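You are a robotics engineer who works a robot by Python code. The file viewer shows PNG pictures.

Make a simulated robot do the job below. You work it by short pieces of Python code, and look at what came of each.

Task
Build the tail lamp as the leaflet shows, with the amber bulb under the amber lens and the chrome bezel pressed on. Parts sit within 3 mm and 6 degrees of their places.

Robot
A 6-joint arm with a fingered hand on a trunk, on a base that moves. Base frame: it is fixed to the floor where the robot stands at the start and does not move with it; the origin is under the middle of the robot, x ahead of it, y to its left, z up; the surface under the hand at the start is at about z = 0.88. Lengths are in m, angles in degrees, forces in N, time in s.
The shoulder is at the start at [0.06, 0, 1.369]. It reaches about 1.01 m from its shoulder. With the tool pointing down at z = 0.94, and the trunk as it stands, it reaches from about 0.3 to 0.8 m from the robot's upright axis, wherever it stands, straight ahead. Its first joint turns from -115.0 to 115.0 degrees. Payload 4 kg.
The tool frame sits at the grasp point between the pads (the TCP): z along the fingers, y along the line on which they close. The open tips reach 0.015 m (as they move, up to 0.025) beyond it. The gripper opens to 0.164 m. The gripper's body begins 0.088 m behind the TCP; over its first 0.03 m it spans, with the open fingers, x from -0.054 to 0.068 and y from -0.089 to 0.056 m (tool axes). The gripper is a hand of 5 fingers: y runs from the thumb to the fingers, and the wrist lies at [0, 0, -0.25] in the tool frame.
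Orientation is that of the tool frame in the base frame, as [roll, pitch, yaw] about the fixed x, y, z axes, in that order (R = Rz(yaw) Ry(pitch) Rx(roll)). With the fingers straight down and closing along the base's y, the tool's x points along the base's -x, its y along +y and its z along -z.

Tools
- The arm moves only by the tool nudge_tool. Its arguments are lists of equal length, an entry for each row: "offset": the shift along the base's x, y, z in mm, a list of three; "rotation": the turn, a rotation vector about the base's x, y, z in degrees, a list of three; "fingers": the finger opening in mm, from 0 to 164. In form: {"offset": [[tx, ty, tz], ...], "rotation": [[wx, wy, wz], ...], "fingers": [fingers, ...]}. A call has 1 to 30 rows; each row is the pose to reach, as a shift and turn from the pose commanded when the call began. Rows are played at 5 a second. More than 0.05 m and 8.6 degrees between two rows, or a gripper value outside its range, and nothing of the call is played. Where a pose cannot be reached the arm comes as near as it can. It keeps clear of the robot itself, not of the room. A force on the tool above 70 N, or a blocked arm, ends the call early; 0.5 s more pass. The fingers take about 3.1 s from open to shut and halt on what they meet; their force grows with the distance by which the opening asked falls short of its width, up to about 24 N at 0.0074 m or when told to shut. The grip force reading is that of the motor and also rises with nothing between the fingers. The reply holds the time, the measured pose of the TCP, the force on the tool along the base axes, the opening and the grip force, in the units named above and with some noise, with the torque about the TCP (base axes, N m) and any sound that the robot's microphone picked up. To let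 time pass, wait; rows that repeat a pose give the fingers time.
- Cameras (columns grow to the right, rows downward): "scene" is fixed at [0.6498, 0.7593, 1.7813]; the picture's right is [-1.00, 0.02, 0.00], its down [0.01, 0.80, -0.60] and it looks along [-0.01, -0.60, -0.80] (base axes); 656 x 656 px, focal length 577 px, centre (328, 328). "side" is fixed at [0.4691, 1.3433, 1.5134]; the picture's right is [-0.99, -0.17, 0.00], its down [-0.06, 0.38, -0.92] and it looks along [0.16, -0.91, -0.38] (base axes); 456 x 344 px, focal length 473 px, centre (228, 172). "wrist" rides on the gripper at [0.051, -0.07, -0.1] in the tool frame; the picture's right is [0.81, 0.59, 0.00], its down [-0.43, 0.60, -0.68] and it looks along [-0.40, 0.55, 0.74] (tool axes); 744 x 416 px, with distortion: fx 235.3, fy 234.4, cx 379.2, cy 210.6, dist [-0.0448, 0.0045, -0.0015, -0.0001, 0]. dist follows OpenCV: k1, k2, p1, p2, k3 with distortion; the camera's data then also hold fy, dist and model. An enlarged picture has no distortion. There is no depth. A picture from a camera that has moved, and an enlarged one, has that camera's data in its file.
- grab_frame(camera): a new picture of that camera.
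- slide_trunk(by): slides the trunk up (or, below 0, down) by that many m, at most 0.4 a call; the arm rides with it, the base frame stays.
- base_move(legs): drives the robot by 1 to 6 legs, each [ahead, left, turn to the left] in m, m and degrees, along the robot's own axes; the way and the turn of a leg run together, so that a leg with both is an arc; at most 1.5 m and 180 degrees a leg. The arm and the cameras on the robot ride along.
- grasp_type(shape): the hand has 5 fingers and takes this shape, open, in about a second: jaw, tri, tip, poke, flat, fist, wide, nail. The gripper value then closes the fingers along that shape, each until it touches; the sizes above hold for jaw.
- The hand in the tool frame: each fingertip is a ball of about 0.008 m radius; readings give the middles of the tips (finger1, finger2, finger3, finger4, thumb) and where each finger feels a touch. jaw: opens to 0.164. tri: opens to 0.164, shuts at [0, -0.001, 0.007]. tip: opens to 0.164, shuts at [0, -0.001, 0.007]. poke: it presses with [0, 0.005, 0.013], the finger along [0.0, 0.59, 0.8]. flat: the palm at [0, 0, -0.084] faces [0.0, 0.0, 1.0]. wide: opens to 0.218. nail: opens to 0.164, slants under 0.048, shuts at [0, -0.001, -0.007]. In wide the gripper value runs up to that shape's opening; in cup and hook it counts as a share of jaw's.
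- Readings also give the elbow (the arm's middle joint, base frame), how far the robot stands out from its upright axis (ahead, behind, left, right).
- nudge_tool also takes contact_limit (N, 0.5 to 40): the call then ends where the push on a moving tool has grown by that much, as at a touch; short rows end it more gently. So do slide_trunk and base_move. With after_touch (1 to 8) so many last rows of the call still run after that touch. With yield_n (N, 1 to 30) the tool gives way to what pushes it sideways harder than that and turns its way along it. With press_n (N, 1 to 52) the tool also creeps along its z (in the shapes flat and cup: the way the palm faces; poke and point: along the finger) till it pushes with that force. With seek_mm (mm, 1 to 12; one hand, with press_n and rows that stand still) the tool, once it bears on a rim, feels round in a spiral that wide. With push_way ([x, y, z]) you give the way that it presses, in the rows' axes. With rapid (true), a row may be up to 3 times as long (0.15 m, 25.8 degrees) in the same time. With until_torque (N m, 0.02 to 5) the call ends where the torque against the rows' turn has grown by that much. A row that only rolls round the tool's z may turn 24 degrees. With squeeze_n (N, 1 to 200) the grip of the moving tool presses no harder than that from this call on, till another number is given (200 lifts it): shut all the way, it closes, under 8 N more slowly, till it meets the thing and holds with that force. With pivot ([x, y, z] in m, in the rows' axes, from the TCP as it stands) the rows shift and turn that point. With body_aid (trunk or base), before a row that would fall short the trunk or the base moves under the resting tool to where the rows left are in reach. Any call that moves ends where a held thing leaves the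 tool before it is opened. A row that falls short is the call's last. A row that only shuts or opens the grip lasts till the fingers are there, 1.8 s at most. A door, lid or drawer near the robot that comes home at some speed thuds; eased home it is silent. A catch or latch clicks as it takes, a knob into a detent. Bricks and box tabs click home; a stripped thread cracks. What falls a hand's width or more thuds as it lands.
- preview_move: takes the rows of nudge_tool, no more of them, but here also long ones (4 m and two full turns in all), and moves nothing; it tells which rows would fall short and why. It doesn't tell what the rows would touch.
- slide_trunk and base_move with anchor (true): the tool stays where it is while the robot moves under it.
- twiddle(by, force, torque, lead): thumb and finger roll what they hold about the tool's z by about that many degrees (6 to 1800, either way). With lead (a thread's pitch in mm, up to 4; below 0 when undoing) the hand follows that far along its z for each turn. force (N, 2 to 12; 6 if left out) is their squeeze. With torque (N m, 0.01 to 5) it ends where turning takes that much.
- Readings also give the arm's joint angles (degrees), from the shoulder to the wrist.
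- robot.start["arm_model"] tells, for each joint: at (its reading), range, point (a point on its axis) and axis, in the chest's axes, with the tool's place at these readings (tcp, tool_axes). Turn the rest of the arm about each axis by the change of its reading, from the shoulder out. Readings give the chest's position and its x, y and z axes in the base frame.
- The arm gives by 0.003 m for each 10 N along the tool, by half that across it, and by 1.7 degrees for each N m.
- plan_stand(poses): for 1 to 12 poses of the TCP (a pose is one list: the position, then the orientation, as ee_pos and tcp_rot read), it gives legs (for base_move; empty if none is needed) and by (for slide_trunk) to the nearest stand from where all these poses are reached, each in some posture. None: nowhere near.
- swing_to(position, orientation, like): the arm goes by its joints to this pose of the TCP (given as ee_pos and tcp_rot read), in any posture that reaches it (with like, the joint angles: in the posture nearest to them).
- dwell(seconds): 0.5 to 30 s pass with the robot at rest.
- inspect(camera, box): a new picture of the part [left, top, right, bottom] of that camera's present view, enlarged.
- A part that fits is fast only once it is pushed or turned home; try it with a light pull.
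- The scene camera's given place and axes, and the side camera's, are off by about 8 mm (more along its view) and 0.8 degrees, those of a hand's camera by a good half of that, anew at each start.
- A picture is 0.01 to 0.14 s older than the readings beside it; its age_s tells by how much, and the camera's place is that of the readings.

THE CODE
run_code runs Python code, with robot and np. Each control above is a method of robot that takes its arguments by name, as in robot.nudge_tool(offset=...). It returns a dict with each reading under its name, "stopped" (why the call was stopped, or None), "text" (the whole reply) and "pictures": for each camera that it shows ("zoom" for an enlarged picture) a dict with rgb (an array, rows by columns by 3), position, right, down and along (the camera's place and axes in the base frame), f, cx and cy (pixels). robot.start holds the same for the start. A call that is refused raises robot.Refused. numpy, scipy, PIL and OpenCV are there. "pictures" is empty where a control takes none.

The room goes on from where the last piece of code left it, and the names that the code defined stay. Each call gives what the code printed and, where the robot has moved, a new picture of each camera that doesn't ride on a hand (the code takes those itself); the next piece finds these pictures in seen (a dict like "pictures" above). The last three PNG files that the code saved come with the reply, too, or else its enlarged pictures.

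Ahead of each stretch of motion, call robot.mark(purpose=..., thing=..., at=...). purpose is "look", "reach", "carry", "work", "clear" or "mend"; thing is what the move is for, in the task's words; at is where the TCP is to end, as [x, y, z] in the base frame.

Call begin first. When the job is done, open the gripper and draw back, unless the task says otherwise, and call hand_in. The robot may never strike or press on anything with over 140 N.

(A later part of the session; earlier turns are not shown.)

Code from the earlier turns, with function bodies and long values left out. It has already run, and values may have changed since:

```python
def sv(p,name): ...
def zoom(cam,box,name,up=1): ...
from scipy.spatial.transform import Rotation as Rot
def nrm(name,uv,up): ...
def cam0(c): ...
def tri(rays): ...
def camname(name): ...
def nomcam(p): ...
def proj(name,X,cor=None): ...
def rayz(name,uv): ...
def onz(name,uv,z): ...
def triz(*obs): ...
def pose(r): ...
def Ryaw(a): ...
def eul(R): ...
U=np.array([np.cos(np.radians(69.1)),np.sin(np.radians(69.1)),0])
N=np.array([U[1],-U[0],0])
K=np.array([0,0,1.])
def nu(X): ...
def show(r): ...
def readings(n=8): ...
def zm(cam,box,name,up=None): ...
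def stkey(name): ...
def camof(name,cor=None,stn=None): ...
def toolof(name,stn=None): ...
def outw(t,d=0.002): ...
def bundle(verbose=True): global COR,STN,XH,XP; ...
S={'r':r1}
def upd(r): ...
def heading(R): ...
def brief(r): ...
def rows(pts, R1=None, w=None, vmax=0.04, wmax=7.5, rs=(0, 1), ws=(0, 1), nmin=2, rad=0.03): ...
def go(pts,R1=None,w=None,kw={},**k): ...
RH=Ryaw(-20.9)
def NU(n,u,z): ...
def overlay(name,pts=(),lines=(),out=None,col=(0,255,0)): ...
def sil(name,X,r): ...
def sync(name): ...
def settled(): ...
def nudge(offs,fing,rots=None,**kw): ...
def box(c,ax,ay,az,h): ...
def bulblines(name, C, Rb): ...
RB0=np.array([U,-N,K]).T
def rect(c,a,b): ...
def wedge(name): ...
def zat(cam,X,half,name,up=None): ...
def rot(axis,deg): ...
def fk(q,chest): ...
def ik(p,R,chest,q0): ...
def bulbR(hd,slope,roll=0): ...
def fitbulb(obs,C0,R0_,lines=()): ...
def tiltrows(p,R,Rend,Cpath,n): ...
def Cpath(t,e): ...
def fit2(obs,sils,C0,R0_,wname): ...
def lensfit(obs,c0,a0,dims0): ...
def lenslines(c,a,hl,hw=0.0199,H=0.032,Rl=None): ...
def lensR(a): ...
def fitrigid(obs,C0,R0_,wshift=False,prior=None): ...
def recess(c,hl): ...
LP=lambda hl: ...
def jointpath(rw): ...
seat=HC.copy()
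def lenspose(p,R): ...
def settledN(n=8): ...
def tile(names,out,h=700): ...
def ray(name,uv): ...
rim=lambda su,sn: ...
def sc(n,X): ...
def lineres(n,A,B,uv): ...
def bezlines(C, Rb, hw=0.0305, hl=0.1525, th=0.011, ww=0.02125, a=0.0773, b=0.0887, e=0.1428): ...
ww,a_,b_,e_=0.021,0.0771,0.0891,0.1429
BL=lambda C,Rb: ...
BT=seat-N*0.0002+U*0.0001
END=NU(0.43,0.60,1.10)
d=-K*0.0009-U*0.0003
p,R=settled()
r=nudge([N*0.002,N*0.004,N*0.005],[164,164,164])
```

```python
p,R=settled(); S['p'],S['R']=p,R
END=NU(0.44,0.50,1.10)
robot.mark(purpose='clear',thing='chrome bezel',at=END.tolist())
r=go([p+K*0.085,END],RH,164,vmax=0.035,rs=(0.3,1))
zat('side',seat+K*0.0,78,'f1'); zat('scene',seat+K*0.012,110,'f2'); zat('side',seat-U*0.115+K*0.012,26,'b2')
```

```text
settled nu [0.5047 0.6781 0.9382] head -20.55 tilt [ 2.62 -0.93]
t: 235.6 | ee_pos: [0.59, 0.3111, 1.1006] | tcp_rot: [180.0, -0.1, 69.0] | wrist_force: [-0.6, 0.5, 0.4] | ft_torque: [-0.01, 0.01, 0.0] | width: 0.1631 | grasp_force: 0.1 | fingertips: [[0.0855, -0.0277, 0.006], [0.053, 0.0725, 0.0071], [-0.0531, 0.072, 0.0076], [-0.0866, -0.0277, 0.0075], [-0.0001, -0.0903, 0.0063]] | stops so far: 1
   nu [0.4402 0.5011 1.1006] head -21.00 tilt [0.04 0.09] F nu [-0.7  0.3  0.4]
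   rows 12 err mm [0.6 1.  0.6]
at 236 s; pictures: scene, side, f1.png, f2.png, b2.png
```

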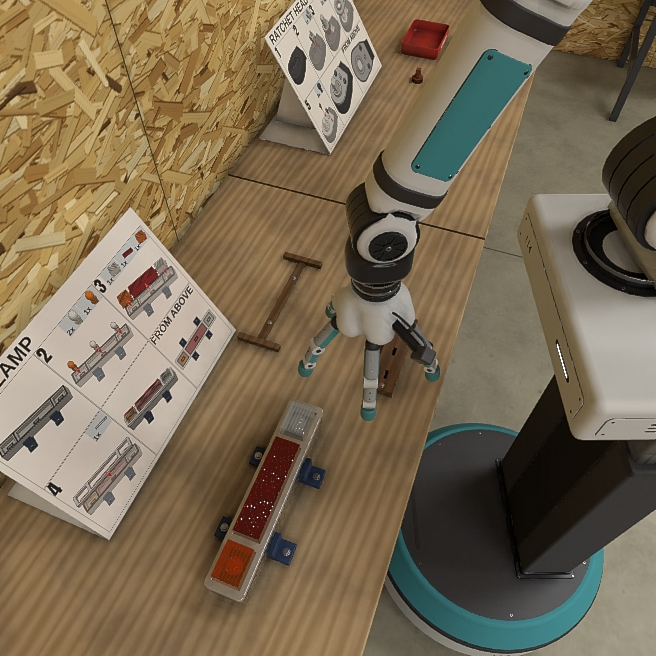

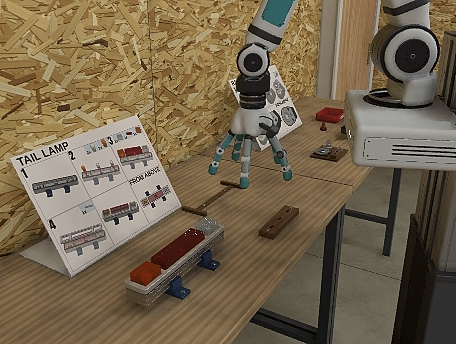

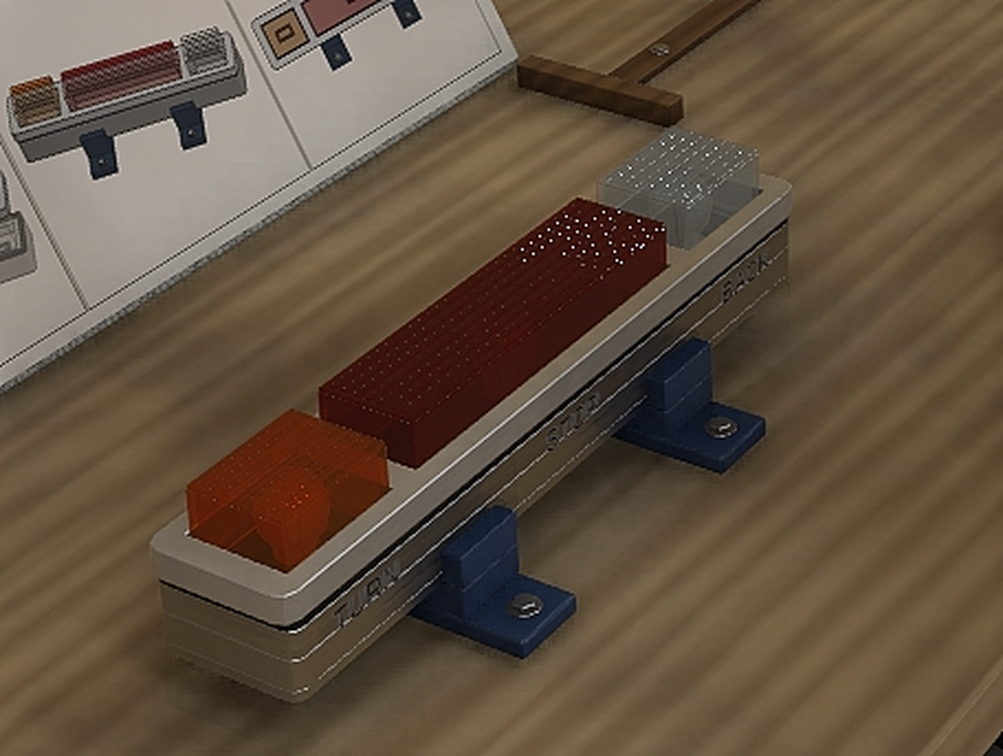

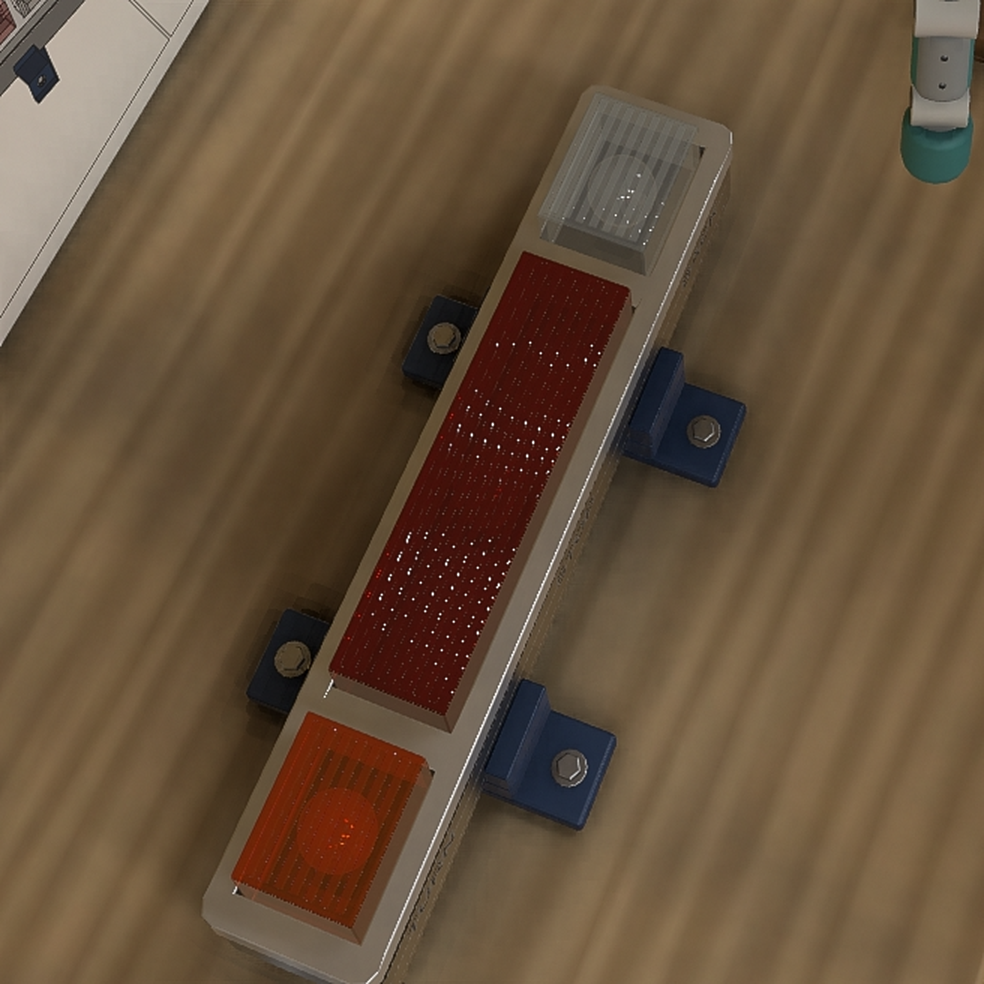

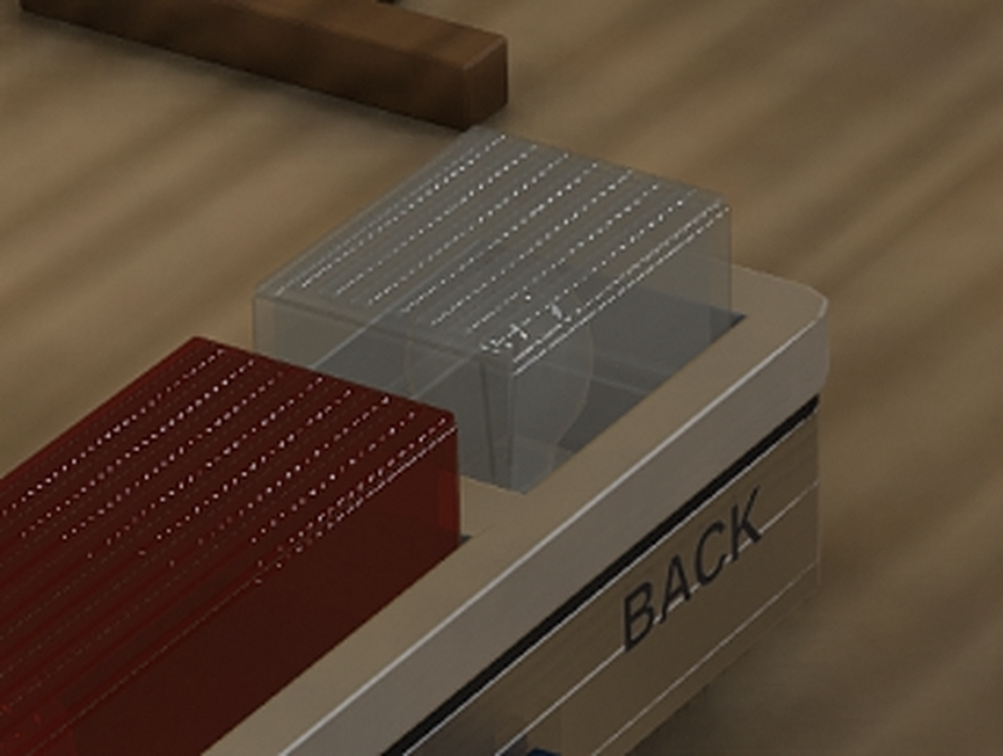

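```python
zat('side',seat+U*0.115+K*0.012,28,'b1')
obs=[('b1',(193,429),(e_,-ww,0)),('b1',(475,538),(e_,ww,0)),('b1',(768,302),(b_,ww,0)),('b1',(831,253),(a_,ww,0)),('b2',(747,315),(-e_,ww,0)),('b2',(526,493),(-b_,ww,0)),('b2',(472,536),(-a_,ww,0)),
 ('f2',(234,893),(e_,-ww,0)),('f2',(360,944),(e_,ww,0)),('f2',(435,769),(b_,ww,0)),('f2',(450,732),(a_,ww,0)),('f2',(705,149),(-e_,ww,0))]
C4,Rb4=fitrigid(obs,BT,RB0,prior=(0.003,1)); print(((nu(C4)-nu(seat))*1000).round(2),np.degrees(Rot.from_matrix(RB0.T@Rb4).as_rotvec()).round(2))
overlay('b1',pts=[C4+Rb4@np.array(o[2]) for o in obs],out='o0')
```

```text
res mm max 0.47 wrist shift [-0.  0.  0.]
[ 0.05 -0.17 13.96] [ 0.26  0.02 -0.31]
at 236 s; pictures: b1.png, o0.png
```

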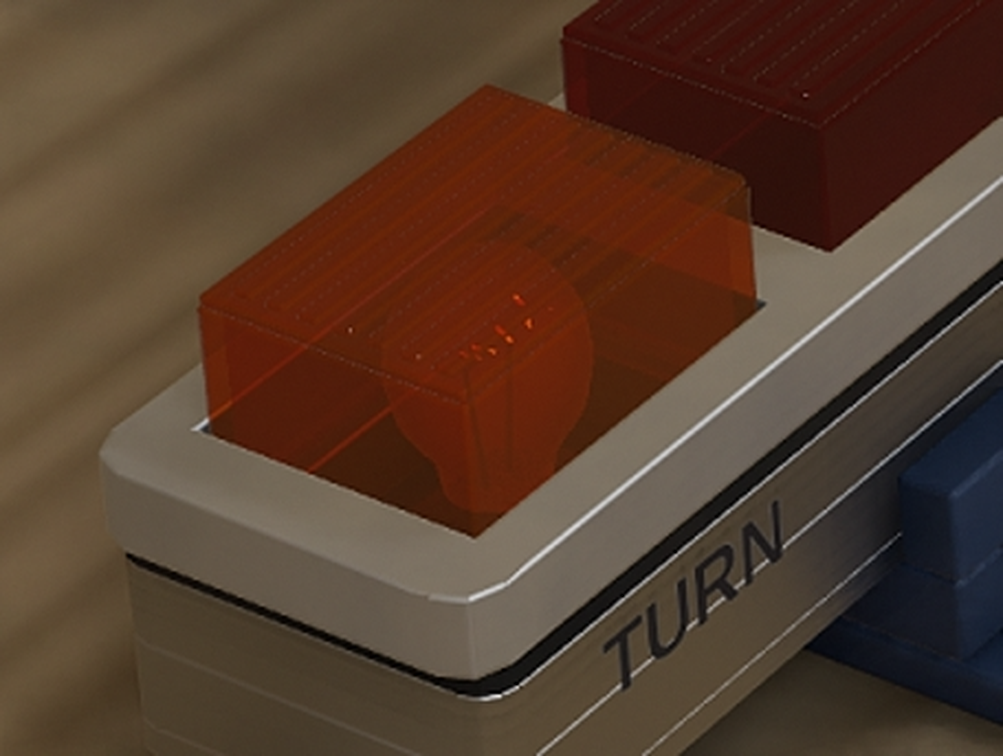

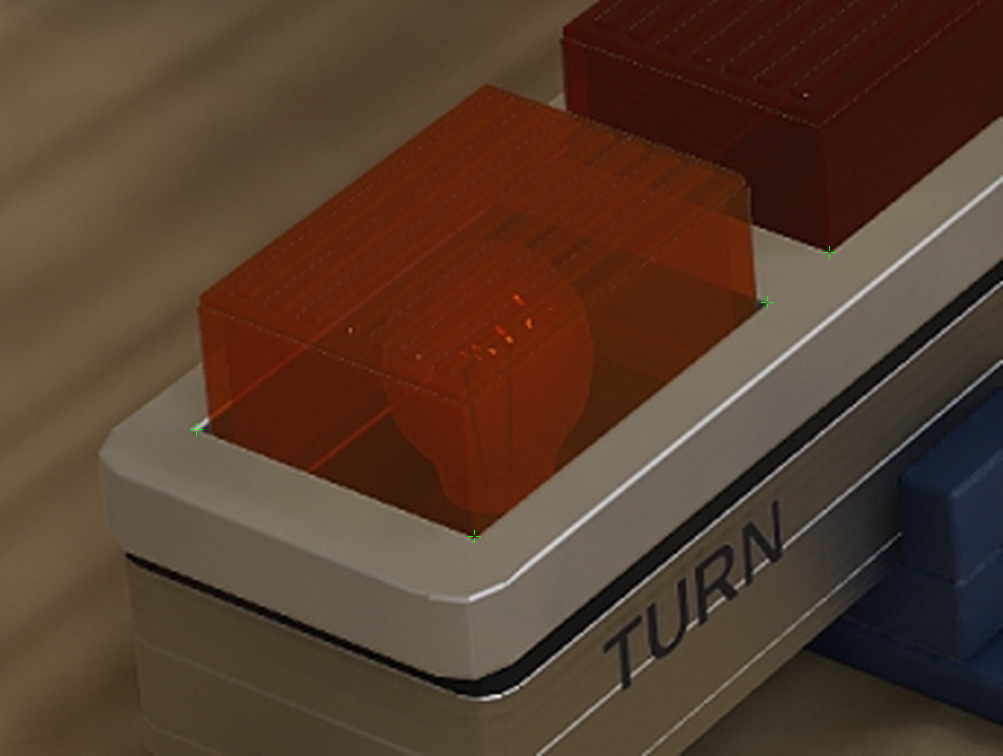

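Request:
hand_in()

```text
Handed in.
```

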